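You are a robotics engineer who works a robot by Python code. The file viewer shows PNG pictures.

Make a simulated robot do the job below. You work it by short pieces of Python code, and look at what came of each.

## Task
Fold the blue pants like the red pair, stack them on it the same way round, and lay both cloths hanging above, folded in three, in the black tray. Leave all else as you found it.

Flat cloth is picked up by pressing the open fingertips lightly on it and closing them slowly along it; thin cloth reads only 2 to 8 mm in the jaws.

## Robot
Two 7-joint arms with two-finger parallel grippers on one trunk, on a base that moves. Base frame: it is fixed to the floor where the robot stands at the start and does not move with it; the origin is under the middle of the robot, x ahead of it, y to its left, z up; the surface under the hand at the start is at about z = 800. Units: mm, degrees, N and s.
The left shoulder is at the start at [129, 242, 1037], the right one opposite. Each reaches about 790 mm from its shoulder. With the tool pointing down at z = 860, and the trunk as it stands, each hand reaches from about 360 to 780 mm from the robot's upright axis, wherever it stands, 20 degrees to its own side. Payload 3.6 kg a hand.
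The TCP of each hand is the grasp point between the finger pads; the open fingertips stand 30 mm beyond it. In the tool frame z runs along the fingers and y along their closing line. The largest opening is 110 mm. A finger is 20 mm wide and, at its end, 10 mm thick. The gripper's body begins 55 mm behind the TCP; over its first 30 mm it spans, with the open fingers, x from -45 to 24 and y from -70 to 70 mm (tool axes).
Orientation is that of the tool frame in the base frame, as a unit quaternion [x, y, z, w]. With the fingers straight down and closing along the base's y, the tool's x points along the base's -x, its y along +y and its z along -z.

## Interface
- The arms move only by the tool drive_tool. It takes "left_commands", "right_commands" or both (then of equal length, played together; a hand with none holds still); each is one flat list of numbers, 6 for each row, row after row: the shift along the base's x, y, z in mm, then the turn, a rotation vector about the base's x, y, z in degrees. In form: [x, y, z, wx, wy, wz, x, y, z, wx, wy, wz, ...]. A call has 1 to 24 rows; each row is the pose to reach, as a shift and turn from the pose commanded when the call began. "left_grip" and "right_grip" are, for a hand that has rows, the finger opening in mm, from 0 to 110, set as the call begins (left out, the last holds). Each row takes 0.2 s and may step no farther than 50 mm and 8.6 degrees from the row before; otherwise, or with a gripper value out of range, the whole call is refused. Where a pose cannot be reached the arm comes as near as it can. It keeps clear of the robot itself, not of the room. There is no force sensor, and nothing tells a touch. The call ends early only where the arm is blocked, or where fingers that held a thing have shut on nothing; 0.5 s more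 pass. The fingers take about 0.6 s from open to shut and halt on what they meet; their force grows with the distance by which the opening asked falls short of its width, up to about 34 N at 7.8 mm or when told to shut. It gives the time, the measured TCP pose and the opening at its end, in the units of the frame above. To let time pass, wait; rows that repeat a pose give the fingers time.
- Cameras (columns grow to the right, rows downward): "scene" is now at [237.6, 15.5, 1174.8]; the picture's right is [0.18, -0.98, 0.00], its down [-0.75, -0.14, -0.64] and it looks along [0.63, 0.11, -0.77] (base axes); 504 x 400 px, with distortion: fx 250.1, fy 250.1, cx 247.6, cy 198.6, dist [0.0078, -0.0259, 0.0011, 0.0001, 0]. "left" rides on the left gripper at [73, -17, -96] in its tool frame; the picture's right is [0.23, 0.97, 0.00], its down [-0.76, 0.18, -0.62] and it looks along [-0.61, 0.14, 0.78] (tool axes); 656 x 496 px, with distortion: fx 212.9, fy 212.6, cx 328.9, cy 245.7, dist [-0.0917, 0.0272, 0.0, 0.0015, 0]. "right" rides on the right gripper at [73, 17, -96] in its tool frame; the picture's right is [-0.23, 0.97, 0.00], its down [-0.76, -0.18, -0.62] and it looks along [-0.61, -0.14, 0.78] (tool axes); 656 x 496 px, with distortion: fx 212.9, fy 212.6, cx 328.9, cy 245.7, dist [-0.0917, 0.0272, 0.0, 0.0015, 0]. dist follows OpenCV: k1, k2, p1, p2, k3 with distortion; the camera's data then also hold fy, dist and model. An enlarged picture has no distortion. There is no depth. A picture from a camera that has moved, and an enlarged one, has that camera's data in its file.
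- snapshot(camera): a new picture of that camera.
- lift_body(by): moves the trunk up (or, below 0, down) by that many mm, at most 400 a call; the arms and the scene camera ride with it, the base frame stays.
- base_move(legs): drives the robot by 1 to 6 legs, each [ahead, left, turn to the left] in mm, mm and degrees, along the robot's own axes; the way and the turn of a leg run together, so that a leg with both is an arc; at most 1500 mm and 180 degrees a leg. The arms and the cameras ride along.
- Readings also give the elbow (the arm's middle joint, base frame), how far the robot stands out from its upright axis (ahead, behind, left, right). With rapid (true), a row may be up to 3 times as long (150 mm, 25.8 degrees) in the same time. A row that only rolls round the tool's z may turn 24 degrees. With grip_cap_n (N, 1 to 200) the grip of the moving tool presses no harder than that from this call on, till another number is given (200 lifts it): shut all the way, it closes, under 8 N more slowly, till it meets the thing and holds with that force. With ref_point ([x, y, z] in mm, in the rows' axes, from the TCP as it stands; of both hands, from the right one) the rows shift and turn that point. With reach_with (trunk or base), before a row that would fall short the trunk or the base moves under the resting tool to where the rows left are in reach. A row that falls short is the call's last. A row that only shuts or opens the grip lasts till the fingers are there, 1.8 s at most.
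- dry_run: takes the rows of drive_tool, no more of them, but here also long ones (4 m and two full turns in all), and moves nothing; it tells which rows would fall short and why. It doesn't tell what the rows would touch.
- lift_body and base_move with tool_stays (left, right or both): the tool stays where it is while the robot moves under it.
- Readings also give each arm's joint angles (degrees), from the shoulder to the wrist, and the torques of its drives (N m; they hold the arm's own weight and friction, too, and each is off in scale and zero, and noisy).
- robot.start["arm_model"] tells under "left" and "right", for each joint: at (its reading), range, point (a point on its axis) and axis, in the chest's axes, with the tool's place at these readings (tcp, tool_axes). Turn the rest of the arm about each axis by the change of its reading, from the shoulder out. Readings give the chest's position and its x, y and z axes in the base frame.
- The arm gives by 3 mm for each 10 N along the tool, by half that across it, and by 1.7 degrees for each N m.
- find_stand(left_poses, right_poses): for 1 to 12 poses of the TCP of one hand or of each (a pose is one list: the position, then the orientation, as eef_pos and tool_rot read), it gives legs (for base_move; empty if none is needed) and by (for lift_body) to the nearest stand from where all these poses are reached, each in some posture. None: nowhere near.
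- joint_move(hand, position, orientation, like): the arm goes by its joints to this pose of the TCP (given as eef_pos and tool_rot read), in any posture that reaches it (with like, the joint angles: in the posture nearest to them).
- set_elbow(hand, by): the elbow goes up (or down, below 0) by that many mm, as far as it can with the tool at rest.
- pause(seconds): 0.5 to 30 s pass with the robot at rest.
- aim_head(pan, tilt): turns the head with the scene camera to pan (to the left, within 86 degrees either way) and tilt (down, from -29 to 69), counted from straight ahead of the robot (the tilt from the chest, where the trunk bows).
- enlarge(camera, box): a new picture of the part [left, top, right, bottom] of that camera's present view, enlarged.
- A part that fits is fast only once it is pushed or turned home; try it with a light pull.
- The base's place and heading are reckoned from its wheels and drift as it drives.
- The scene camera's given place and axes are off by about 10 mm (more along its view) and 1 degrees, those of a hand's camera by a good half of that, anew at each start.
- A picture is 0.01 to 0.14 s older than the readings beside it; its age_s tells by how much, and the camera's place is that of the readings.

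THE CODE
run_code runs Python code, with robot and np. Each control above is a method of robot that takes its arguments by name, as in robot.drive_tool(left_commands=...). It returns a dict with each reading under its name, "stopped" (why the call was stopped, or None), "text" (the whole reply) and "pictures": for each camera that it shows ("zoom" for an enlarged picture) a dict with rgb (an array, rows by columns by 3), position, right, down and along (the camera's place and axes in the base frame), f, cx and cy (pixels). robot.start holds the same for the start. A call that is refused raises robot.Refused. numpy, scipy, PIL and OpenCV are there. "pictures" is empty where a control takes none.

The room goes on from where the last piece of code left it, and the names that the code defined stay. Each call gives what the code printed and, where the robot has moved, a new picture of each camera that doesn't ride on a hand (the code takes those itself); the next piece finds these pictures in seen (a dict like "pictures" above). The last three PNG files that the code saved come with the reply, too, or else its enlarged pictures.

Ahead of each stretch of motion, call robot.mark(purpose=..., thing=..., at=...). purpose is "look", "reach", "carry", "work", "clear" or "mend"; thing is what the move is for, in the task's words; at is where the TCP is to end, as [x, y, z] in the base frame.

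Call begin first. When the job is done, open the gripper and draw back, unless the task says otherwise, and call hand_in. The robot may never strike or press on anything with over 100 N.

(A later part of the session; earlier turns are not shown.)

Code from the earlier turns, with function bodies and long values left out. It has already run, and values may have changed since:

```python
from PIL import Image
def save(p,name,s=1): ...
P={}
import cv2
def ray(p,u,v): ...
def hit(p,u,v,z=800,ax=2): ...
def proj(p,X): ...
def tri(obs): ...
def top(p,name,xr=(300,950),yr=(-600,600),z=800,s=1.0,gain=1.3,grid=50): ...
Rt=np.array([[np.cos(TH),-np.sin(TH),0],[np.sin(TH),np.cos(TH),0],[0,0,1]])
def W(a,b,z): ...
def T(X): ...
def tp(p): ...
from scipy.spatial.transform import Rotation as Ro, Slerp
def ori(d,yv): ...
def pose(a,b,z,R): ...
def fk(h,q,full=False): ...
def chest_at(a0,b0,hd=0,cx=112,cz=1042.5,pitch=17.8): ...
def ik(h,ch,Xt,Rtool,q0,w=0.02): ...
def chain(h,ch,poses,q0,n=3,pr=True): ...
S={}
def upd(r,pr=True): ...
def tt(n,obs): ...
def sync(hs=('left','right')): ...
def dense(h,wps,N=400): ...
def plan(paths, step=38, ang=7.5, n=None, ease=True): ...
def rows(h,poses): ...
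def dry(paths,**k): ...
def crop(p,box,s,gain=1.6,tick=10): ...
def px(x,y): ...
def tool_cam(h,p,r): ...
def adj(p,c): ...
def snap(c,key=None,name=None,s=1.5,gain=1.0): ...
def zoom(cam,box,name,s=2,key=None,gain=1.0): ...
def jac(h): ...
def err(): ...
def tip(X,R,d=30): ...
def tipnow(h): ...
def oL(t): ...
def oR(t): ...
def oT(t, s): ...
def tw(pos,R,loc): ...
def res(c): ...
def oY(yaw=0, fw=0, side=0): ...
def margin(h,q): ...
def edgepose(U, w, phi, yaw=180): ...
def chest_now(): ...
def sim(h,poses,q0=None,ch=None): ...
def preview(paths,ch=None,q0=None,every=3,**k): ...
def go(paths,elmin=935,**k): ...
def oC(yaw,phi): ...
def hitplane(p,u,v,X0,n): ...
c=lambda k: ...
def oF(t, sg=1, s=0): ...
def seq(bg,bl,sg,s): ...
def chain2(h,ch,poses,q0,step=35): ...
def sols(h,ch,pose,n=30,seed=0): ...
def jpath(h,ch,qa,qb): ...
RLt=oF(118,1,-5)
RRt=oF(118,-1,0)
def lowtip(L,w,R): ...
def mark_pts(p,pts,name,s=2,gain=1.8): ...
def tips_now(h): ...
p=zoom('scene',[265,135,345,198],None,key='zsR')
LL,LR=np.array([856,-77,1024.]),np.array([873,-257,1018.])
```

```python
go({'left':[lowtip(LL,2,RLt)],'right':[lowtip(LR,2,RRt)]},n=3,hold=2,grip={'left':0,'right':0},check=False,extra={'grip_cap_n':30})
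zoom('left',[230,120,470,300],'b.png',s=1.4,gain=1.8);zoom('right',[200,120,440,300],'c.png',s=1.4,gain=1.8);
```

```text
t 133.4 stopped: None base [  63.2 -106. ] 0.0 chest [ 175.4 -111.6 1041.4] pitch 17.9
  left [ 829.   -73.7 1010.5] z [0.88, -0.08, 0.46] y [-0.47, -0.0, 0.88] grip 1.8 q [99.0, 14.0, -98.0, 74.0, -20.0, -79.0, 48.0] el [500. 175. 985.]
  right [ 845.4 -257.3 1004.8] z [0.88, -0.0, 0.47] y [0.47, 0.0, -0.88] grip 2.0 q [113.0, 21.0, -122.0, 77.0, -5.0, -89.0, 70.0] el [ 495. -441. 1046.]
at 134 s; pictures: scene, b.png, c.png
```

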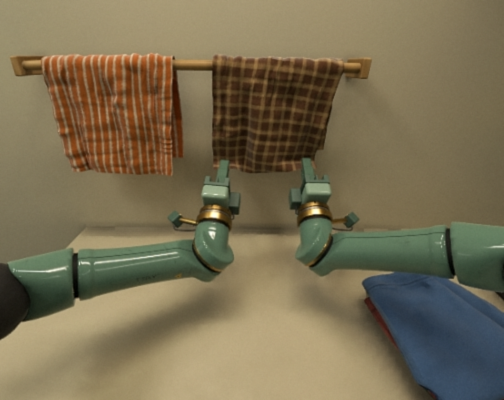

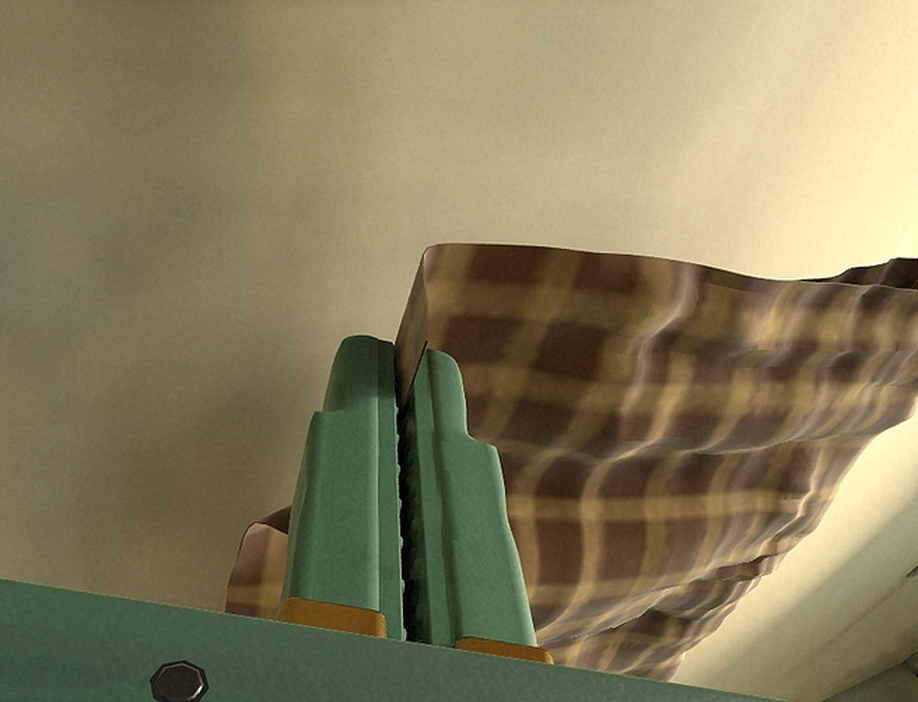

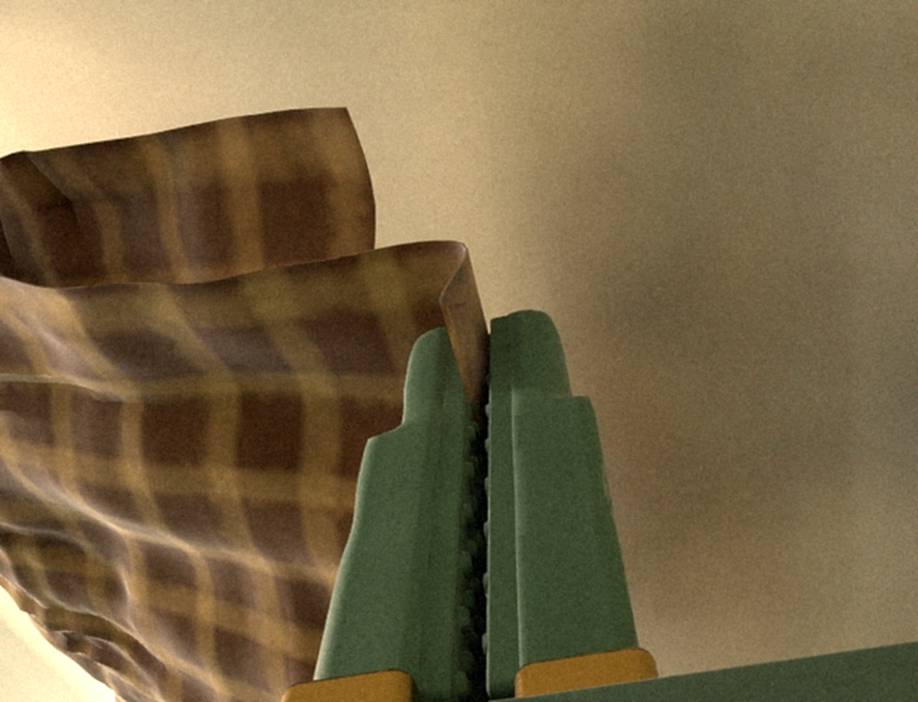

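```python
def both(a,z,t,bl,br,sl=-5,sr=0,dz=-5): return tip([a,bl,z],oF(t,1,sl)),tip([a+2,br,z+dz],oF(t,-1,sr))
def P2(lst): 
    w=[both(*x) for x in lst];return {'left':[x[0] for x in w],'right':[x[1] for x in w]}
pa=P2([(800,1050,116,-76,-258),(735,1160,112,-74,-259),(700,1320,110,-73,-259),(672,1475,110,-73,-259)])
preview(pa,every=4);dry(pa)
robot.mark(purpose='carry',thing='brown checked cloth',at=list(W(645,-165,1465)))
go(pa)
snap('scene','s33','a.png',2);snap('left','l33','b.png');
```

```text
left 4 [ 740.  -72. 1077.] err 0 [103.  23. -90. 103.  -3. -92.  32.] el [ 492.  223. 1008.] wr [ 568.  -56. 1000.]
  left 8 [ 688.  -71. 1223.] err 0 [116.  23. -76. 112.  24. -98.  18.] el [ 488.  226. 1085.] wr [ 512.  -54. 1155.]
  left 12 [ 660.  -70. 1372.] err 0 [133.  18. -67.  98.  42. -94.   4.] el [ 466.  203. 1174.] wr [ 482.  -54. 1307.]
  left 15 [ 644.  -70. 1465.] err 0 [143.  13. -63.  82.  48. -88.  -7.] el [ 439.  175. 1225.] wr [ 466.  -54. 1400.]
  right 4 [ 741. -259. 1073.] err 0 [ 123.   34. -116.  111.    8. -101.   57.] el [ 460. -509. 1093.] wr [ 568. -259.  995.]
  right 8 [ 690. -259. 1218.] err 0 [ 142.   39. -107.  120.   31.  -94.   41.] el [ 412. -529. 1174.] wr [ 513. -259. 1149.]
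  right 12 [ 662. -259. 1367.] err 0 [ 158.   37. -100.  107.   49.  -81.   21.] el [ 368. -517. 1238.] wr [ 483. -259. 1302.]
  right 15 [ 646. -259. 1460.] err 0 [165.  32. -96.  91.  59. -73.   6.] el [ 349. -492. 1270.] wr [ 467. -259. 1395.]
15 rows: every row is in reach
t 137.1 stopped: None base [  63.2 -106. ] 0.0 chest [ 175.1 -111.9 1041.7] pitch 17.9
  left [ 643.7  -70.8 1464.3] z [0.93, -0.09, 0.34] y [-0.34, 0.0, 0.94] grip 1.8 q [143.0, 13.0, -63.0, 83.0, 48.0, -88.0, -7.0] el [ 440.  175. 1224.]
  right [ 645.3 -259.5 1460.9] z [0.94, -0.0, 0.34] y [0.34, 0.0, -0.94] grip 2.0 q [152.0, 31.0, -78.0, 91.0, 56.0, -82.0, -1.0] el [ 391. -489. 1238.]
at 138 s; pictures: scene, a.png, b.png
```

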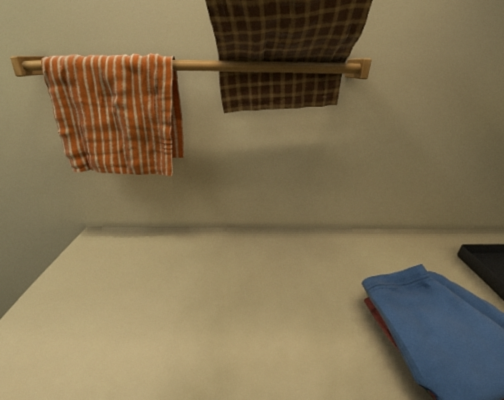

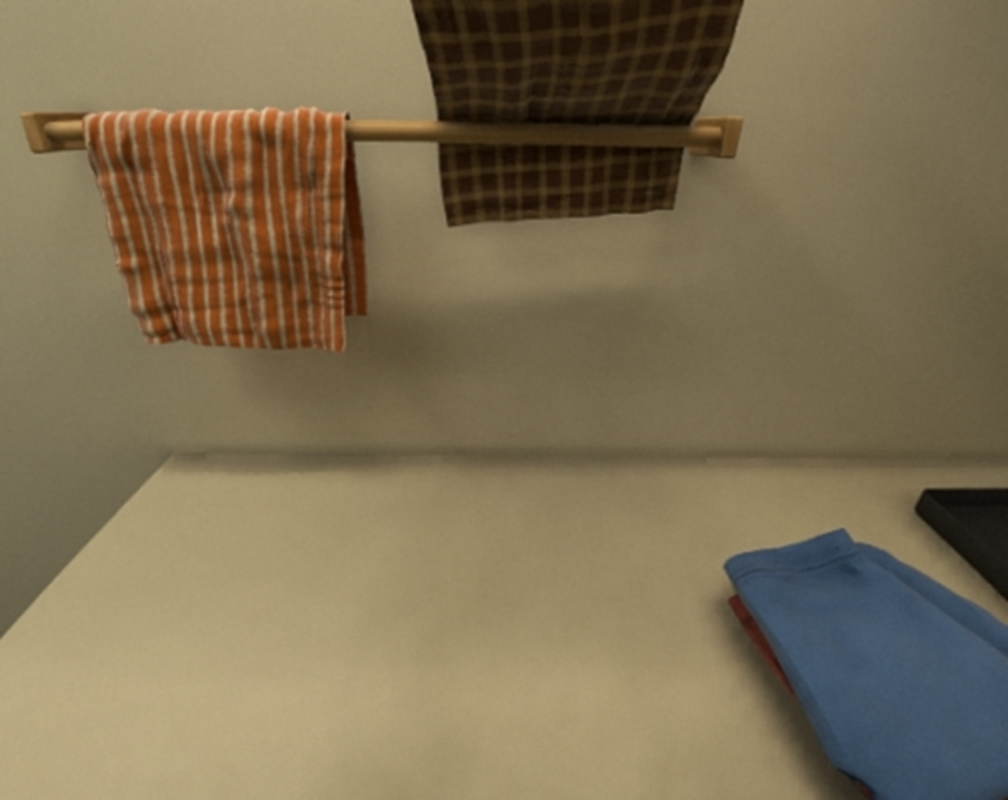

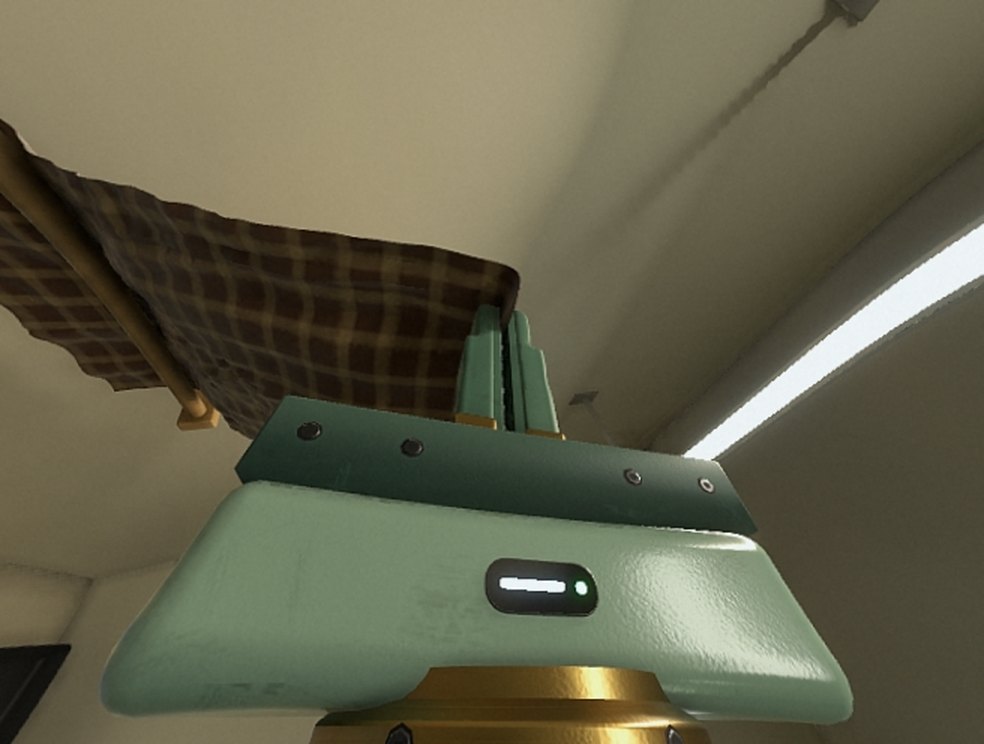

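```python
pa=P2([(662,1565,112,-73,-259)])
go(pa,step=30)
snap('scene','s34','a.png',2);snap('left','l34','b.png');
```

```text
t 138.8 stopped: None base [  63.2 -106. ] 0.0 chest [ 174.9 -111.8 1042.7] pitch 17.8
  left [ 634.3  -70.4 1553.9] z [0.92, -0.09, 0.37] y [-0.37, -0.0, 0.93] grip 1.8 q [153.0, 5.0, -61.0, 59.0, 49.0, -76.0, -21.0] el [ 404.  133. 1269.]
  right [ 635.6 -259.  1548.6] z [0.93, 0.0, 0.37] y [0.37, 0.0, -0.93] grip 2.0 q [154.0, 21.0, -67.0, 70.0, 56.0, -77.0, -18.0] el [ 392. -439. 1263.]
at 140 s; pictures: scene, a.png, b.png
```

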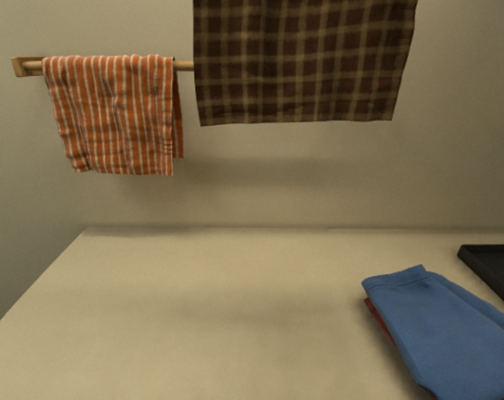

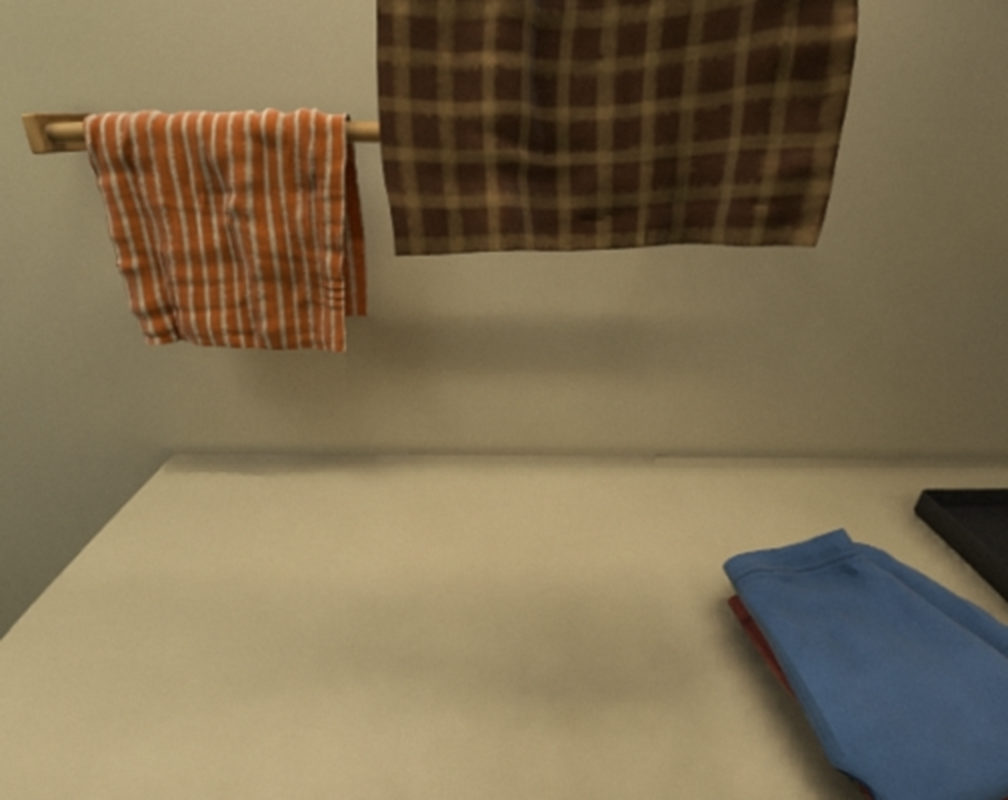

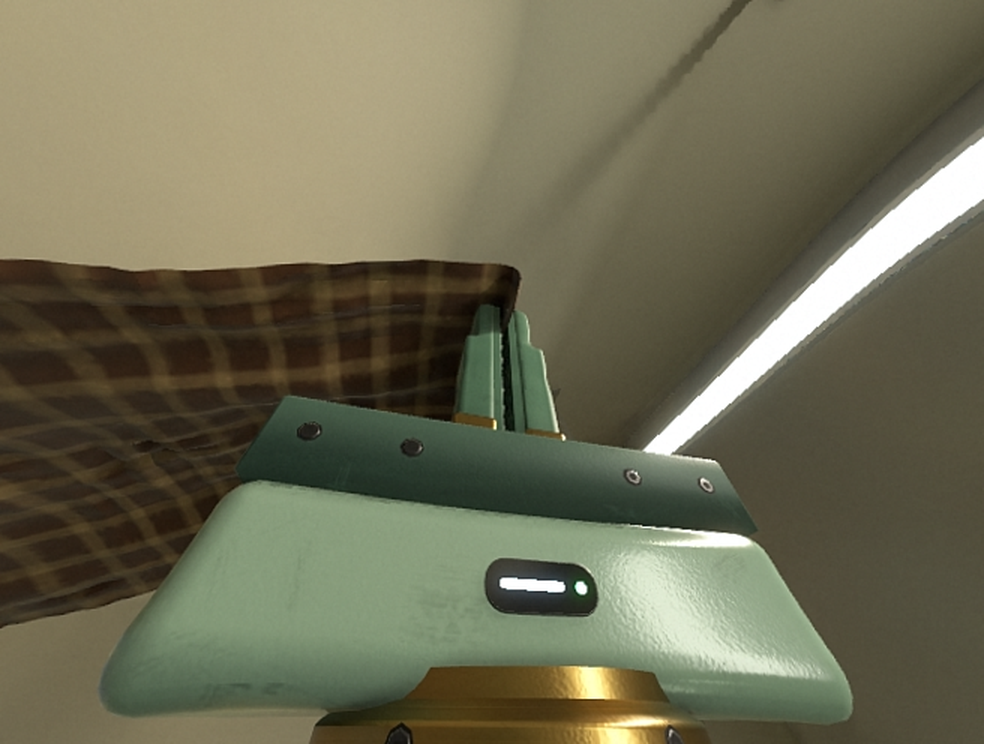

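```python
s=snap('scene','s35')
for a in (650,668,690): print(a,[hitplane(P['s34'],u/2,v/2,[a,0,0],np.array([1,0,0])) for u,v in [(396,255),(600,250),(817,246)]])
print(np.abs(P['s35']['rgb'].astype(float)-P['s34']['rgb']).mean())
save(s,'a.png',2)
```

```text
650 [array([ 650. ,  -54.9, 1145.3]), array([ 650. , -188.2, 1149.9]), array([ 650. , -329.8, 1154.5])]
668 [array([ 668. ,  -51.4, 1141.5]), array([ 668. , -192. , 1146.4]), array([ 668. , -341.2, 1151.1])]
690 [array([ 690. ,  -47.3, 1136.8]), array([ 690. , -196.6, 1142. ]), array([ 690. , -355.2, 1147.1])]
4.345864748677249
at 142 s; pictures: a.png
```

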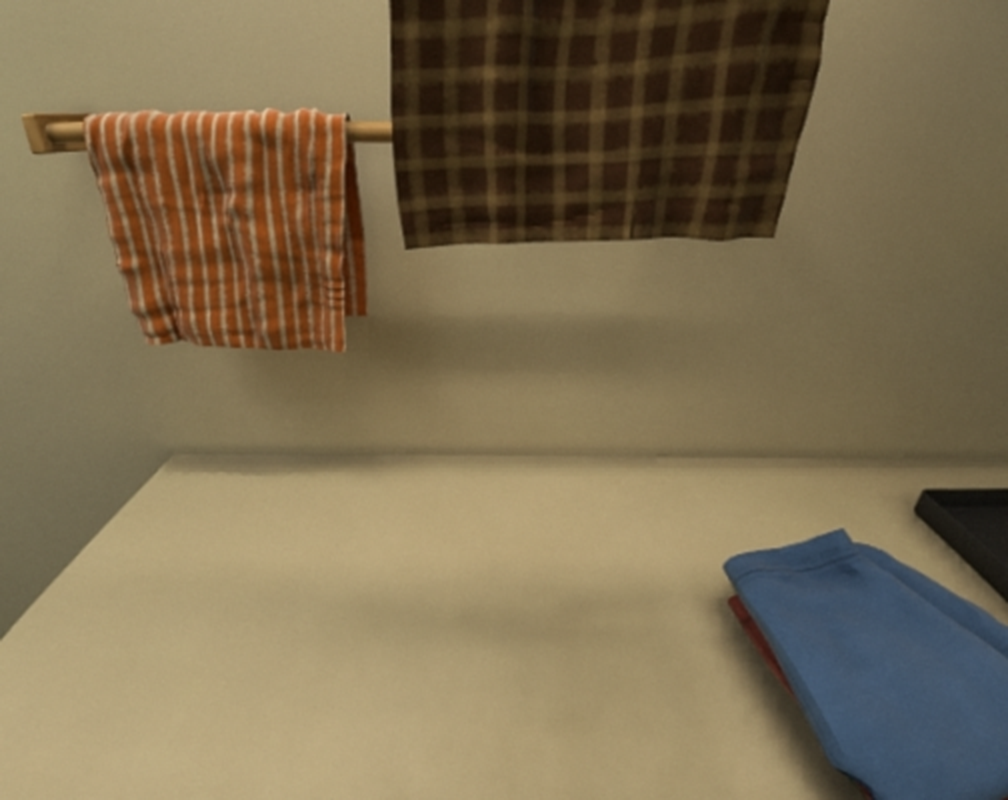

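```python
pa=P2([(735,1440,104,-58,-244),(800,1300,95,-42,-229),(812,1222,88,-38,-226),(775,1190,78,-38,-226),(690,1105,52,-38,-226),(585,1000,22,-38,-226)])
preview(pa,every=5,step=32)
go(pa,step=32)
snap('scene','s36','a.png',2);snap('left','l36','b.png');snap('right','r36','c.png');
```

```text
left 5 [ 706.  -55. 1433.] err 0 [139.  13. -64.  76.  48. -81. -12.] el [ 453.  176. 1206.] wr [ 522.  -39. 1387.]
  left 10 [ 771.  -39. 1293.] err 0 [125.  19. -68.  85.  45. -80.  -6.] el [ 480.  208. 1136.] wr [ 583.  -22. 1278.]
  left 15 [ 716.  -35. 1170.] err 0 [ 122.   25.  -69.  101.   77. -105.    9.] el [ 476.  236. 1119.] wr [ 540.  -19. 1240.]
  left 20 [ 606.  -35. 1062.] err 0 [ 128.   29.  -78.  110.  122. -116.   28.] el [ 460.  256. 1143.] wr [ 504.  -19. 1222.]
  left 22 [ 574.  -35. 1028.] err 0 [ 128.   30.  -80.  113.  130. -115.   31.] el [ 460.  260. 1139.] wr [ 503.  -19. 1203.]
  right 5 [ 708. -244. 1428.] err 0 [142.  25. -72.  82.  52. -81.  -8.] el [ 431. -459. 1211.] wr [ 523. -244. 1382.]
  right 10 [ 773. -229. 1288.] err 0 [130.  26. -77.  88.  48. -81.   1.] el [ 463. -463. 1153.] wr [ 584. -229. 1272.]
  right 15 [ 718. -226. 1165.] err 0 [ 129.   30.  -79.  103.   79. -102.   12.] el [ 456. -487. 1144.] wr [ 541. -226. 1235.]
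  right 20 [ 608. -226. 1058.] err 0 [ 135.   34.  -87.  112.  123. -112.   25.] el [ 438. -502. 1164.] wr [ 506. -226. 1218.]
  right 22 [ 576. -226. 1023.] err 0 [ 134.   34.  -89.  115.  131. -112.   27.] el [ 438. -505. 1160.] wr [ 505. -226. 1199.]
t 146.5 stopped: None base [  63.2 -105.9] 0.0 chest [ 175.4 -111.5 1041.4] pitch 17.9
  left [ 573.4  -34.8 1027.5] z [0.37, -0.09, -0.92] y [0.93, 0.0, 0.37] grip 1.8 q [126.0, 30.0, -78.0, 113.0, 131.0, -117.0, 33.0] el [ 462.  259. 1132.]
  right [ 574.7 -226.7 1023.7] z [0.37, -0.0, -0.93] y [-0.93, -0.0, -0.37] grip 2.0 q [133.0, 34.0, -87.0, 115.0, 133.0, -115.0, 29.0] el [ 441. -506. 1153.]
at 147 s; pictures: scene, a.png, b.png, c.png
```

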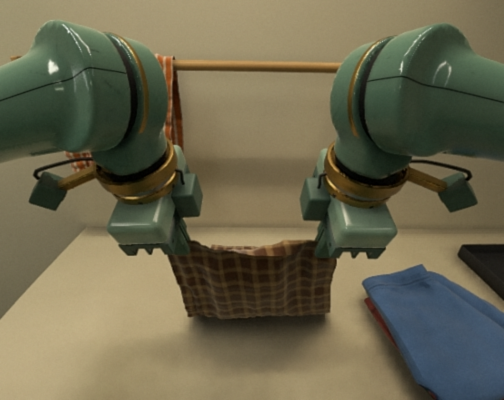

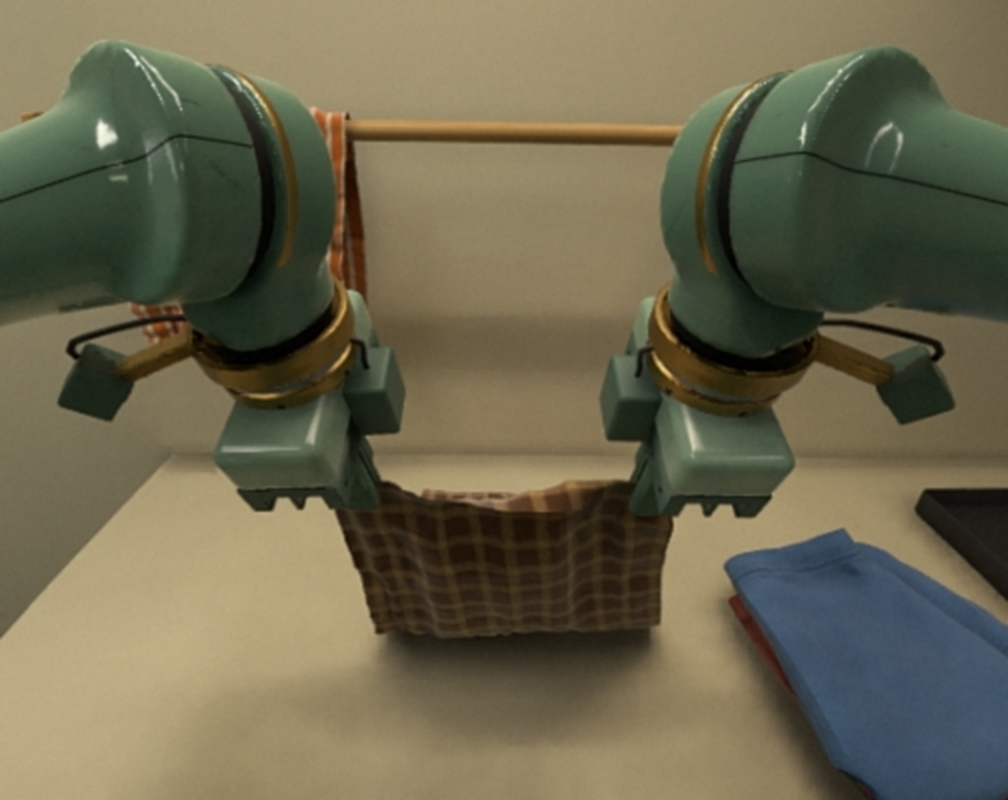

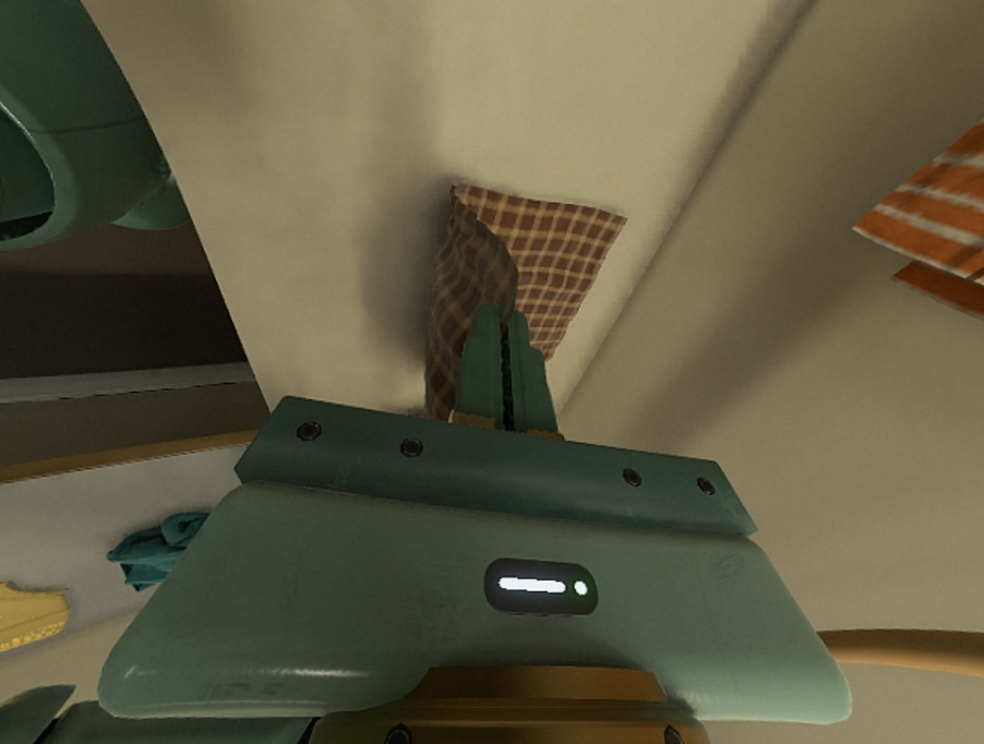

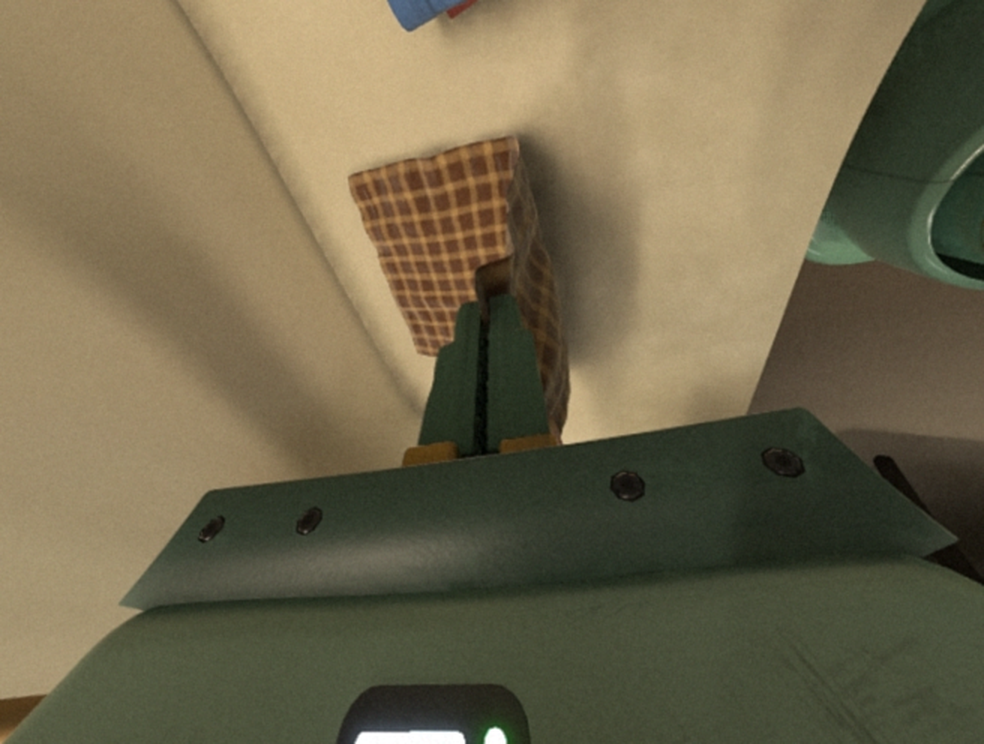

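```python
A=top(tp(P['l36']),None,xr=(560,900),yr=(-300,40),z=801,s=2.0,grid=20,gain=1.6)
B=top(tp(P['r36']),None,xr=(560,900),yr=(-300,40),z=796,s=2.0,grid=20,gain=1.6)
Image.fromarray(np.hstack([A,B])).save('a.png')
print(T(hit(P['l36'],626/1.5,219/1.5,801)),T(hit(P['l36'],550/1.5,358/1.5,801)),T(hit(P['r36'],349/1.5,177/1.5,796)),T(hit(P['r36'],417/1.5,353/1.5,796)))
tt('bend L',[(P['l36'],452/1.5,187/1.5),(P['s36'],376/2,630/2)]);tt('bend R',[(P['r36'],516/1.5,137/1.5),(P['s36'],660/2,623/2)])
```

```text
[836.1 -40.9 801. ] [ 821. -276.  801.] [ 823.3 -282.   796. ] [838.1 -38.  796. ]
bend L [600.7 -22.7 843.5] [0.6 0.6]
bend R [ 625.6 -276.9  818.3] [3. 3.]
at 147 s; pictures: a.png
```

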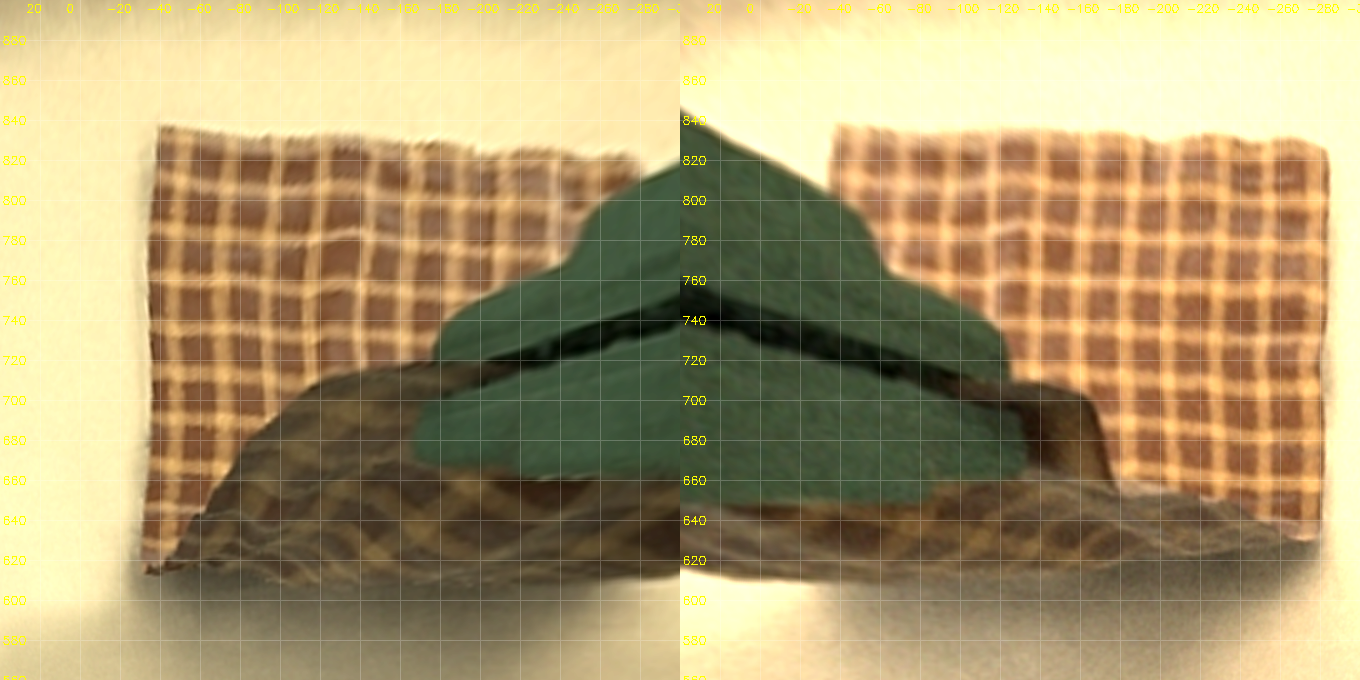

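```python
pa=P2([(520,996,18,-44,-232),(468,990,16,-46,-234)])
go(pa,step=25)
snap('left','l37');snap('right','r37');snap('scene','s37','b.png',2)
A=top(tp(P['l37']),None,xr=(520,860),yr=(-300,40),z=801,s=2.0,grid=20,gain=1.6)
B=top(tp(P['r37']),None,xr=(520,860),yr=(-300,40),z=796,s=2.0,grid=20,gain=1.6)
Image.fromarray(np.hstack([A,B])).save('a.png')
```

```text
t 148.5 stopped: None base [  63.2 -106. ] 0.0 chest [ 174.7 -111.4 1042.8] pitch 17.8
  left [ 460.2  -42.5 1018. ] z [0.27, -0.09, -0.96] y [0.96, -0.0, 0.27] grip 1.8 q [134.0, 30.0, -79.0, 129.0, 143.0, -112.0, 48.0] el [ 447.  258. 1169.]
  right [ 461.1 -234.5 1013.9] z [0.27, 0.0, -0.96] y [-0.96, 0.0, -0.27] grip 2.0 q [142.0, 38.0, -87.0, 133.0, 145.0, -110.0, 41.0] el [ 411. -524. 1185.]
at 149 s; pictures: scene, b.png, a.png
```

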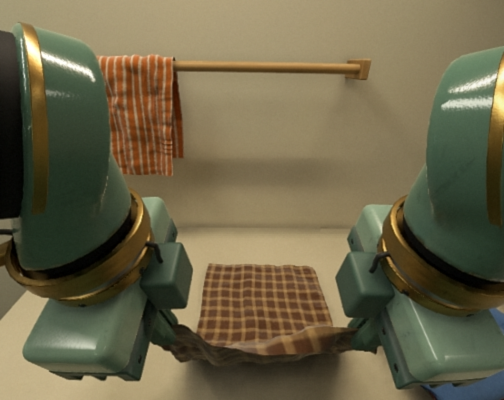

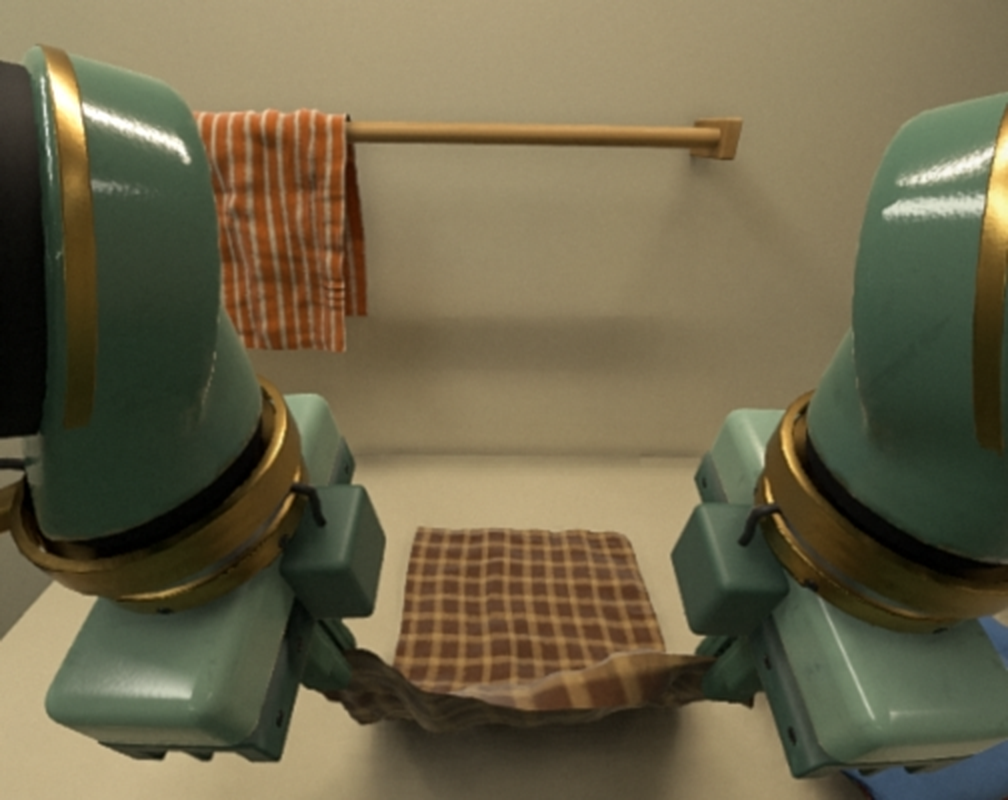

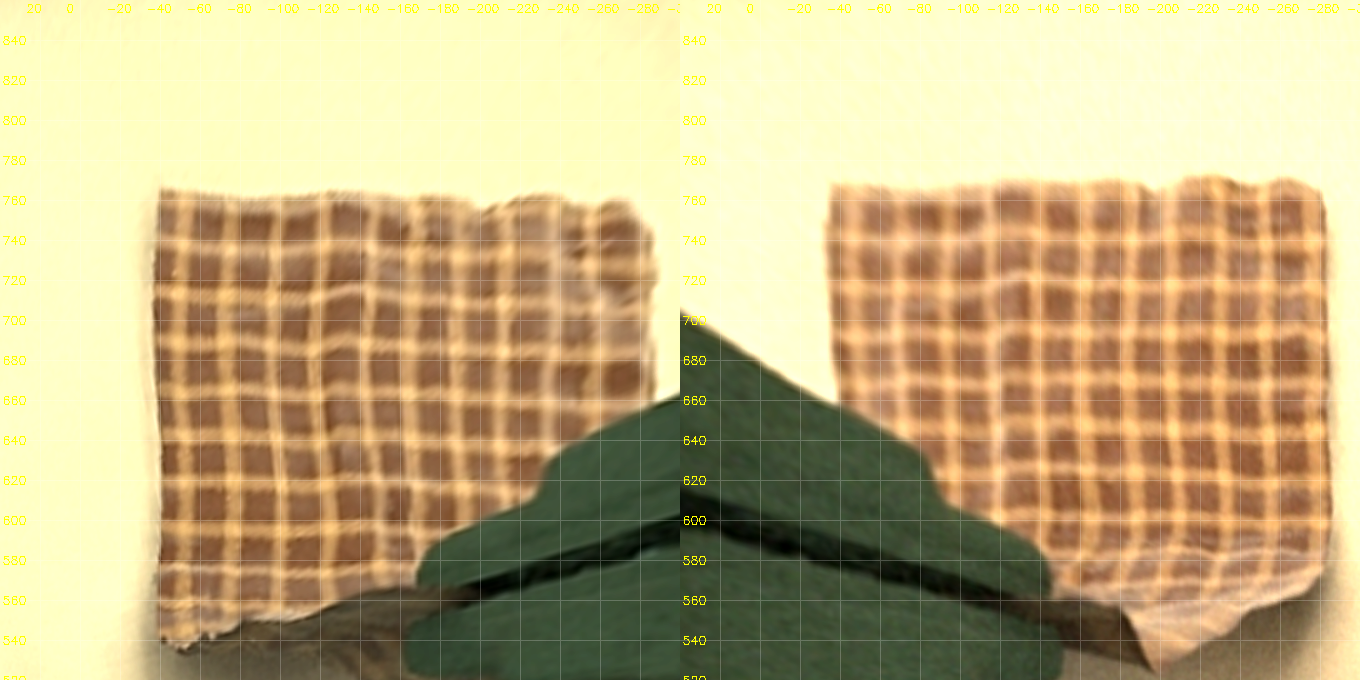

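```python
robot.mark(purpose='work',thing='brown checked cloth: fold the near third',at=list(W(600,-161,840)))
pa=P2([(466,950,12,-58,-247),(476,922,7,-65,-255),(525,902,-4,-66,-256),(570,860,-15,-66,-256),(588,815,-24,-66,-256)])
preview(pa,every=4,step=22)
go(pa,step=22)
snap('left','l38','b.png');snap('right','r38','c.png');snap('scene','s38','a.png',2);
```

```text
left 4 [472. -62. 952.] err 0 [ 122.   26.  -83.  126.  136. -109.   45.] el [ 476.  241. 1115.] wr [ 449.  -46. 1140.]
  left 8 [548. -63. 919.] err 0 [ 113.   23.  -84.  101.  143. -114.   27.] el [ 489.  227. 1069.] wr [ 574.  -47. 1106.]
  left 12 [597. -63. 853.] err 0 [ 105.   16.  -87.   77.  150. -121.   15.] el [ 501.  189. 1022.] wr [ 668.  -47. 1028.]
  left 13 [600. -63. 842.] err 0 [ 103.   15.  -87.   74.  151. -122.   13.] el [ 501.  183. 1015.] wr [ 677.  -47. 1015.]
  right 4 [ 474. -255.  947.] err 0 [ 130.   43.  -91.  133.  139. -108.   35.] el [ 424. -543. 1129.] wr [ 451. -255. 1135.]
  right 8 [ 550. -256.  914.] err 0 [ 120.   37.  -94.  108.  146. -114.   18.] el [ 453. -518. 1093.] wr [ 577. -256. 1102.]
  right 12 [ 599. -256.  848.] err 0 [ 111.   28.  -97.   83.  153. -121.    7.] el [ 482. -474. 1048.] wr [ 671. -256. 1024.]
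  right 13 [ 602. -256.  837.] err 0 [ 109.   27.  -97.   80.  154. -121.    5.] el [ 484. -468. 1041.] wr [ 679. -256. 1011.]
t 152.0 stopped: None base [  63.2 -106. ] 0.0 chest [ 174.9 -111.5 1042.3] pitch 17.8
  left [599.8 -63.3 842.1] z [-0.41, -0.09, -0.91] y [0.91, 0.0, -0.41] grip 1.8 q [104.0, 15.0, -88.0, 74.0, 151.0, -121.0, 13.0] el [ 501.  184. 1017.]
  right [ 601.5 -256.4  837.2] z [-0.41, -0.0, -0.91] y [-0.91, 0.0, 0.41] grip 2.0 q [110.0, 27.0, -98.0, 81.0, 154.0, -121.0, 5.0] el [ 484. -468. 1044.]
at 152 s; pictures: scene, b.png, c.png, a.png
```

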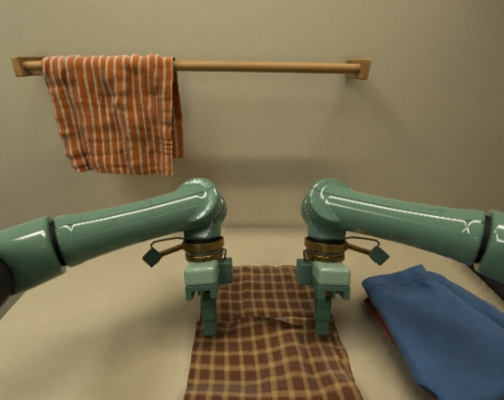

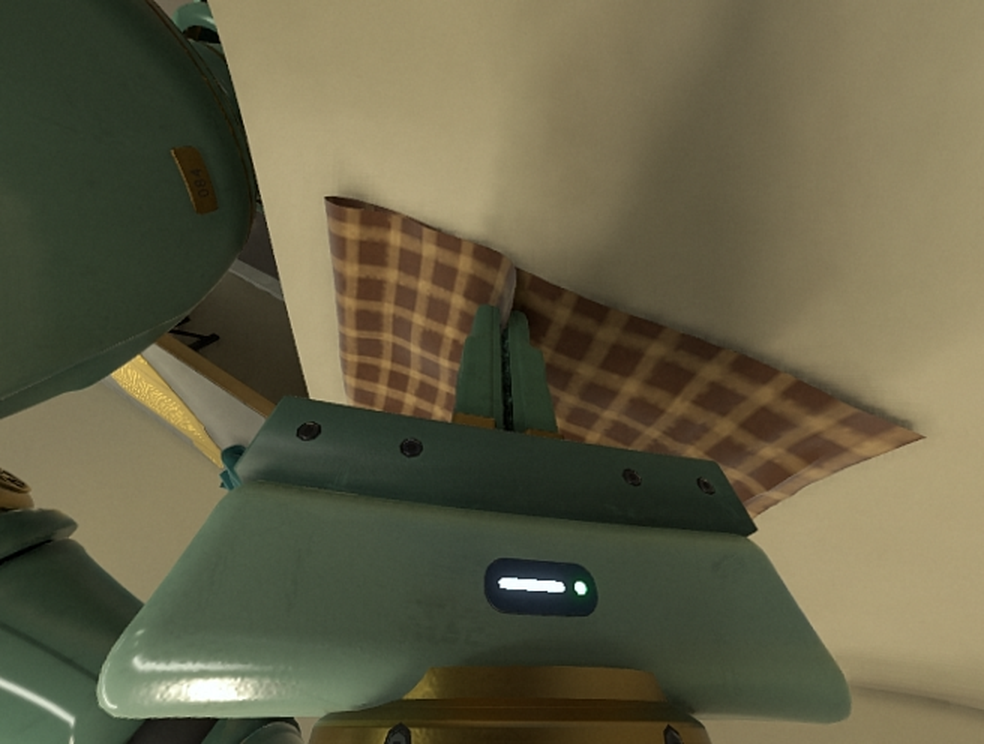

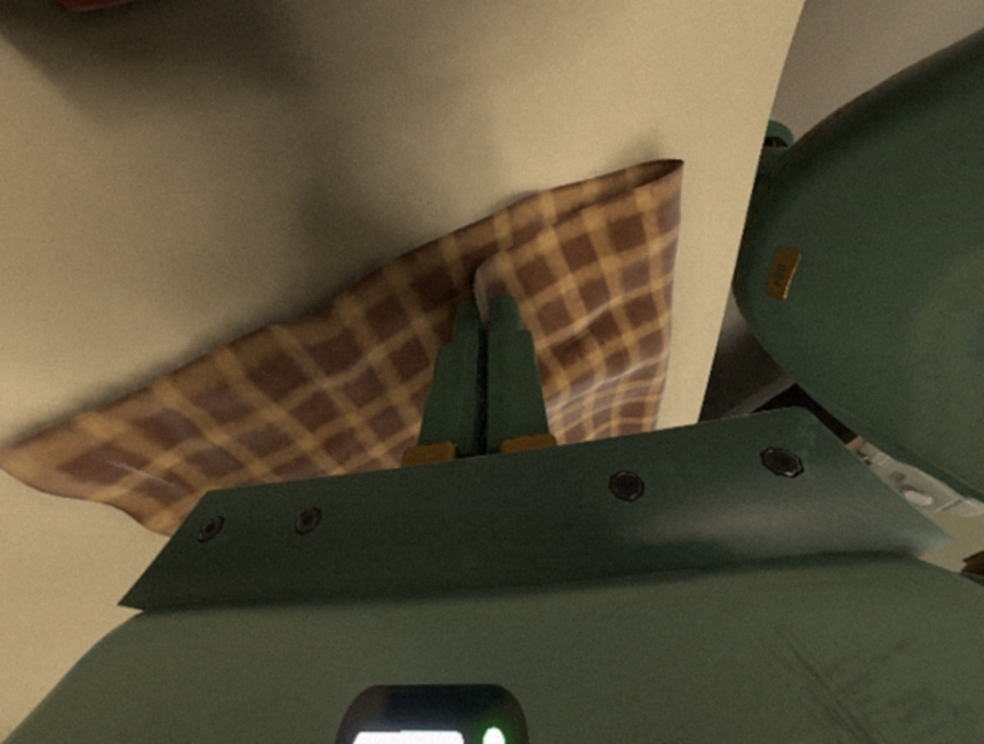

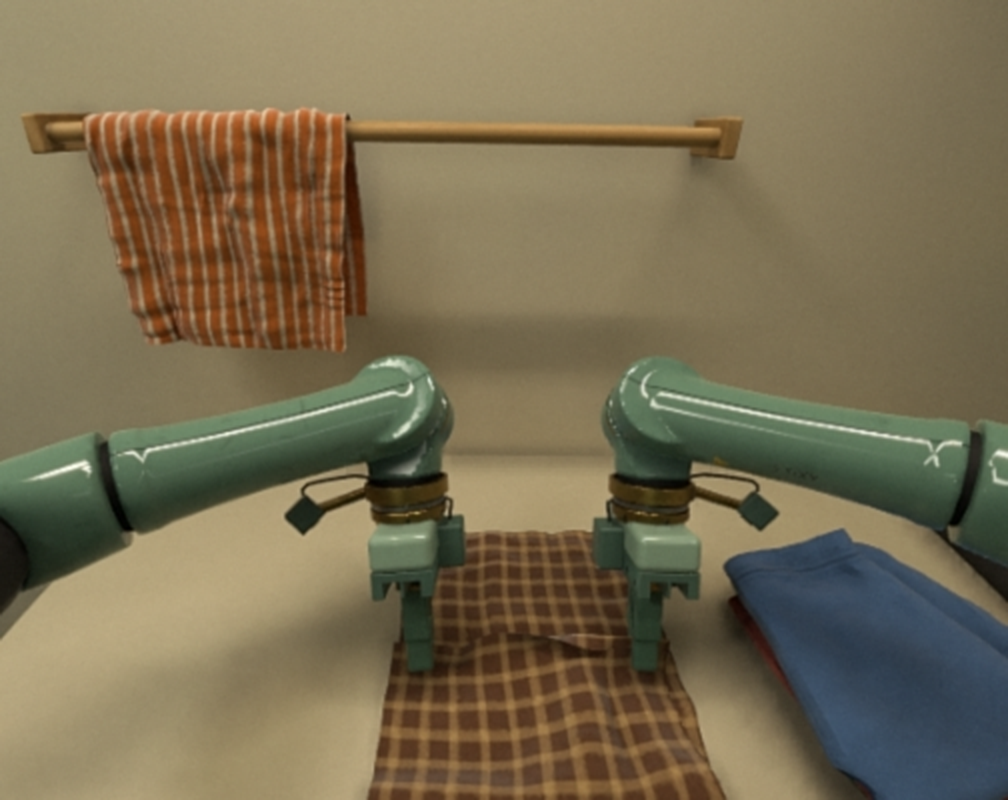

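```python
print('fold',T(hit(P['l38'],326/1.5,199/1.5,806)),T(hit(P['r38'],683/1.5,162/1.5,801)),'end',T(hit(P['l38'],925/1.5,436/1.5,801)),T(hit(P['r38'],0/1.5,460/1.5,796)))
go(P2([(589,811,-24,-65,-260)]),n=1,pr=False,check=False)
robot.mark(purpose='reach',thing='far hem of the brown checked cloth',at=list(W(752,-162,832)))
pa=P2([(594,815,-22,-65,-260),(615,816,-14,-65,-260),(645,822,-8,-65,-260),(710,842,-2,-64,-260,-7,-4),(748,836,0,-63,-261,-8,-6)])
preview(pa,every=4,step=18)
go(pa,step=18,grip={'left':34,'right':34})
snap('left','l39');snap('right','r39')
robot.aim_head(pan=0,tilt=48)
snap('scene','s39')
A=top(tp(P['l39']),None,xr=(680,820),yr=(-140,0),z=801,s=4,grid=10,gain=1.6)
B=top(tp(P['r39']),None,xr=(680,820),yr=(-320,-180),z=795,s=4,grid=10,gain=1.6)
Image.fromarray(np.hstack([A,B])).save('a.png')
top(tp(P['s39']),'b.png',xr=(420,820),yr=(-380,60),z=803,s=2,grid=20,gain=1.6);
```

```text
fold [472.3 -46.3 806. ] [ 475.8 -288.5  801. ] end [757.6 -37.1 801. ] [ 758.7 -274.1  796. ]
  left 4 [656. -62. 854.] err 0 [ 104.   15.  -83.   73.  132. -115.    7.] el [ 502.  182. 1021.] wr [ 680.  -45. 1042.]
  left 8 [722. -60. 871.] err 0 [ 105.    9.  -79.   55.  125. -114.   -6.] el [ 506.  149. 1028.] wr [ 727.  -36. 1060.]
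  left 10 [748. -59. 866.] err 0 [ 105.    4.  -78.   44.  122. -111.  -14.] el [ 507.  126. 1028.] wr [ 748.  -32. 1054.]
  right 4 [ 658. -260.  849.] err 0 [ 110.   27.  -93.   80.  135. -114.    0.] el [ 484. -469. 1044.] wr [ 683. -259. 1037.]
  right 8 [ 724. -258.  866.] err 0 [ 111.   17.  -92.   61.  129. -116.   -8.] el [ 499. -419. 1051.] wr [ 729. -243. 1056.]
  right 10 [ 750. -258.  861.] err 0 [ 110.   12.  -91.   50.  126. -115.  -14.] el [ 504. -391. 1046.] wr [ 750. -238. 1050.]
t 155.2 stopped: None base [  63.2 -106. ] 0.0 chest [ 175.1 -111.7 1042.4] pitch 17.8
  left [747.8 -58.6 864.8] z [0.0, -0.14, -0.99] y [1.0, -0.0, 0.0] grip 33.8 q [104.0, 5.0, -77.0, 45.0, 121.0, -112.0, -14.0] el [ 507.  127. 1025.]
  right [ 749.4 -259.   860.9] z [-0.0, -0.1, -0.99] y [-1.0, 0.0, 0.0] grip 34.0 q [110.0, 12.0, -90.0, 50.0, 126.0, -116.0, -13.0] el [ 504. -392. 1045.]
at 156 s; pictures: scene, a.png, b.png
```

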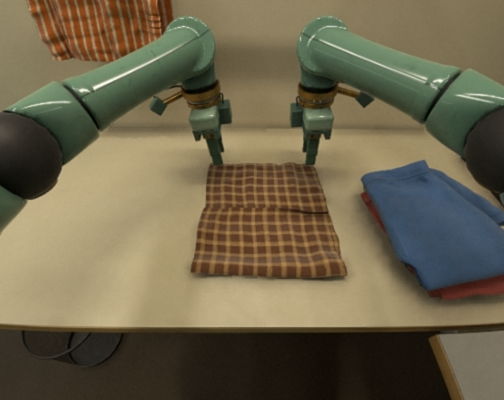

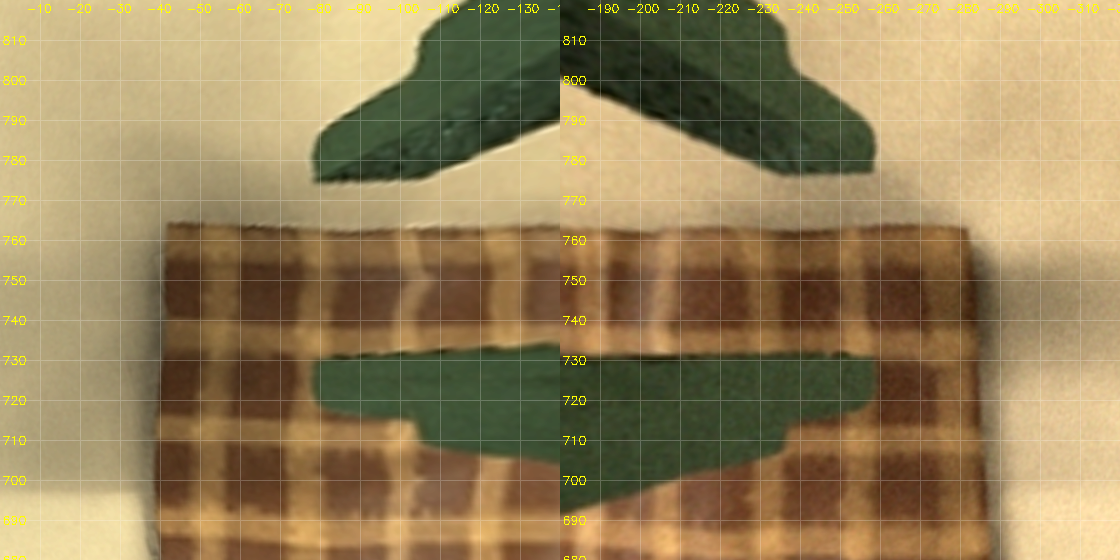

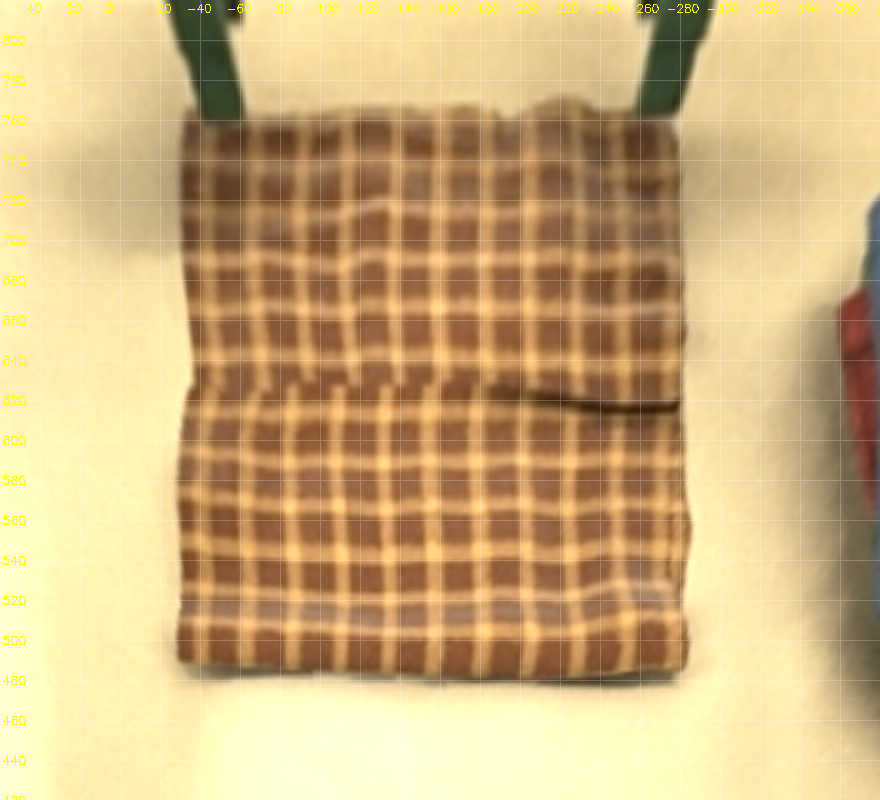

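```python
zoom('scene',[180,150,360,290],'a.png',gain=1.7);zoom('right',[330,120,600,330],'b.png',s=1.4,gain=1.6);
```

```text
at 156 s; pictures: a.png, b.png
```

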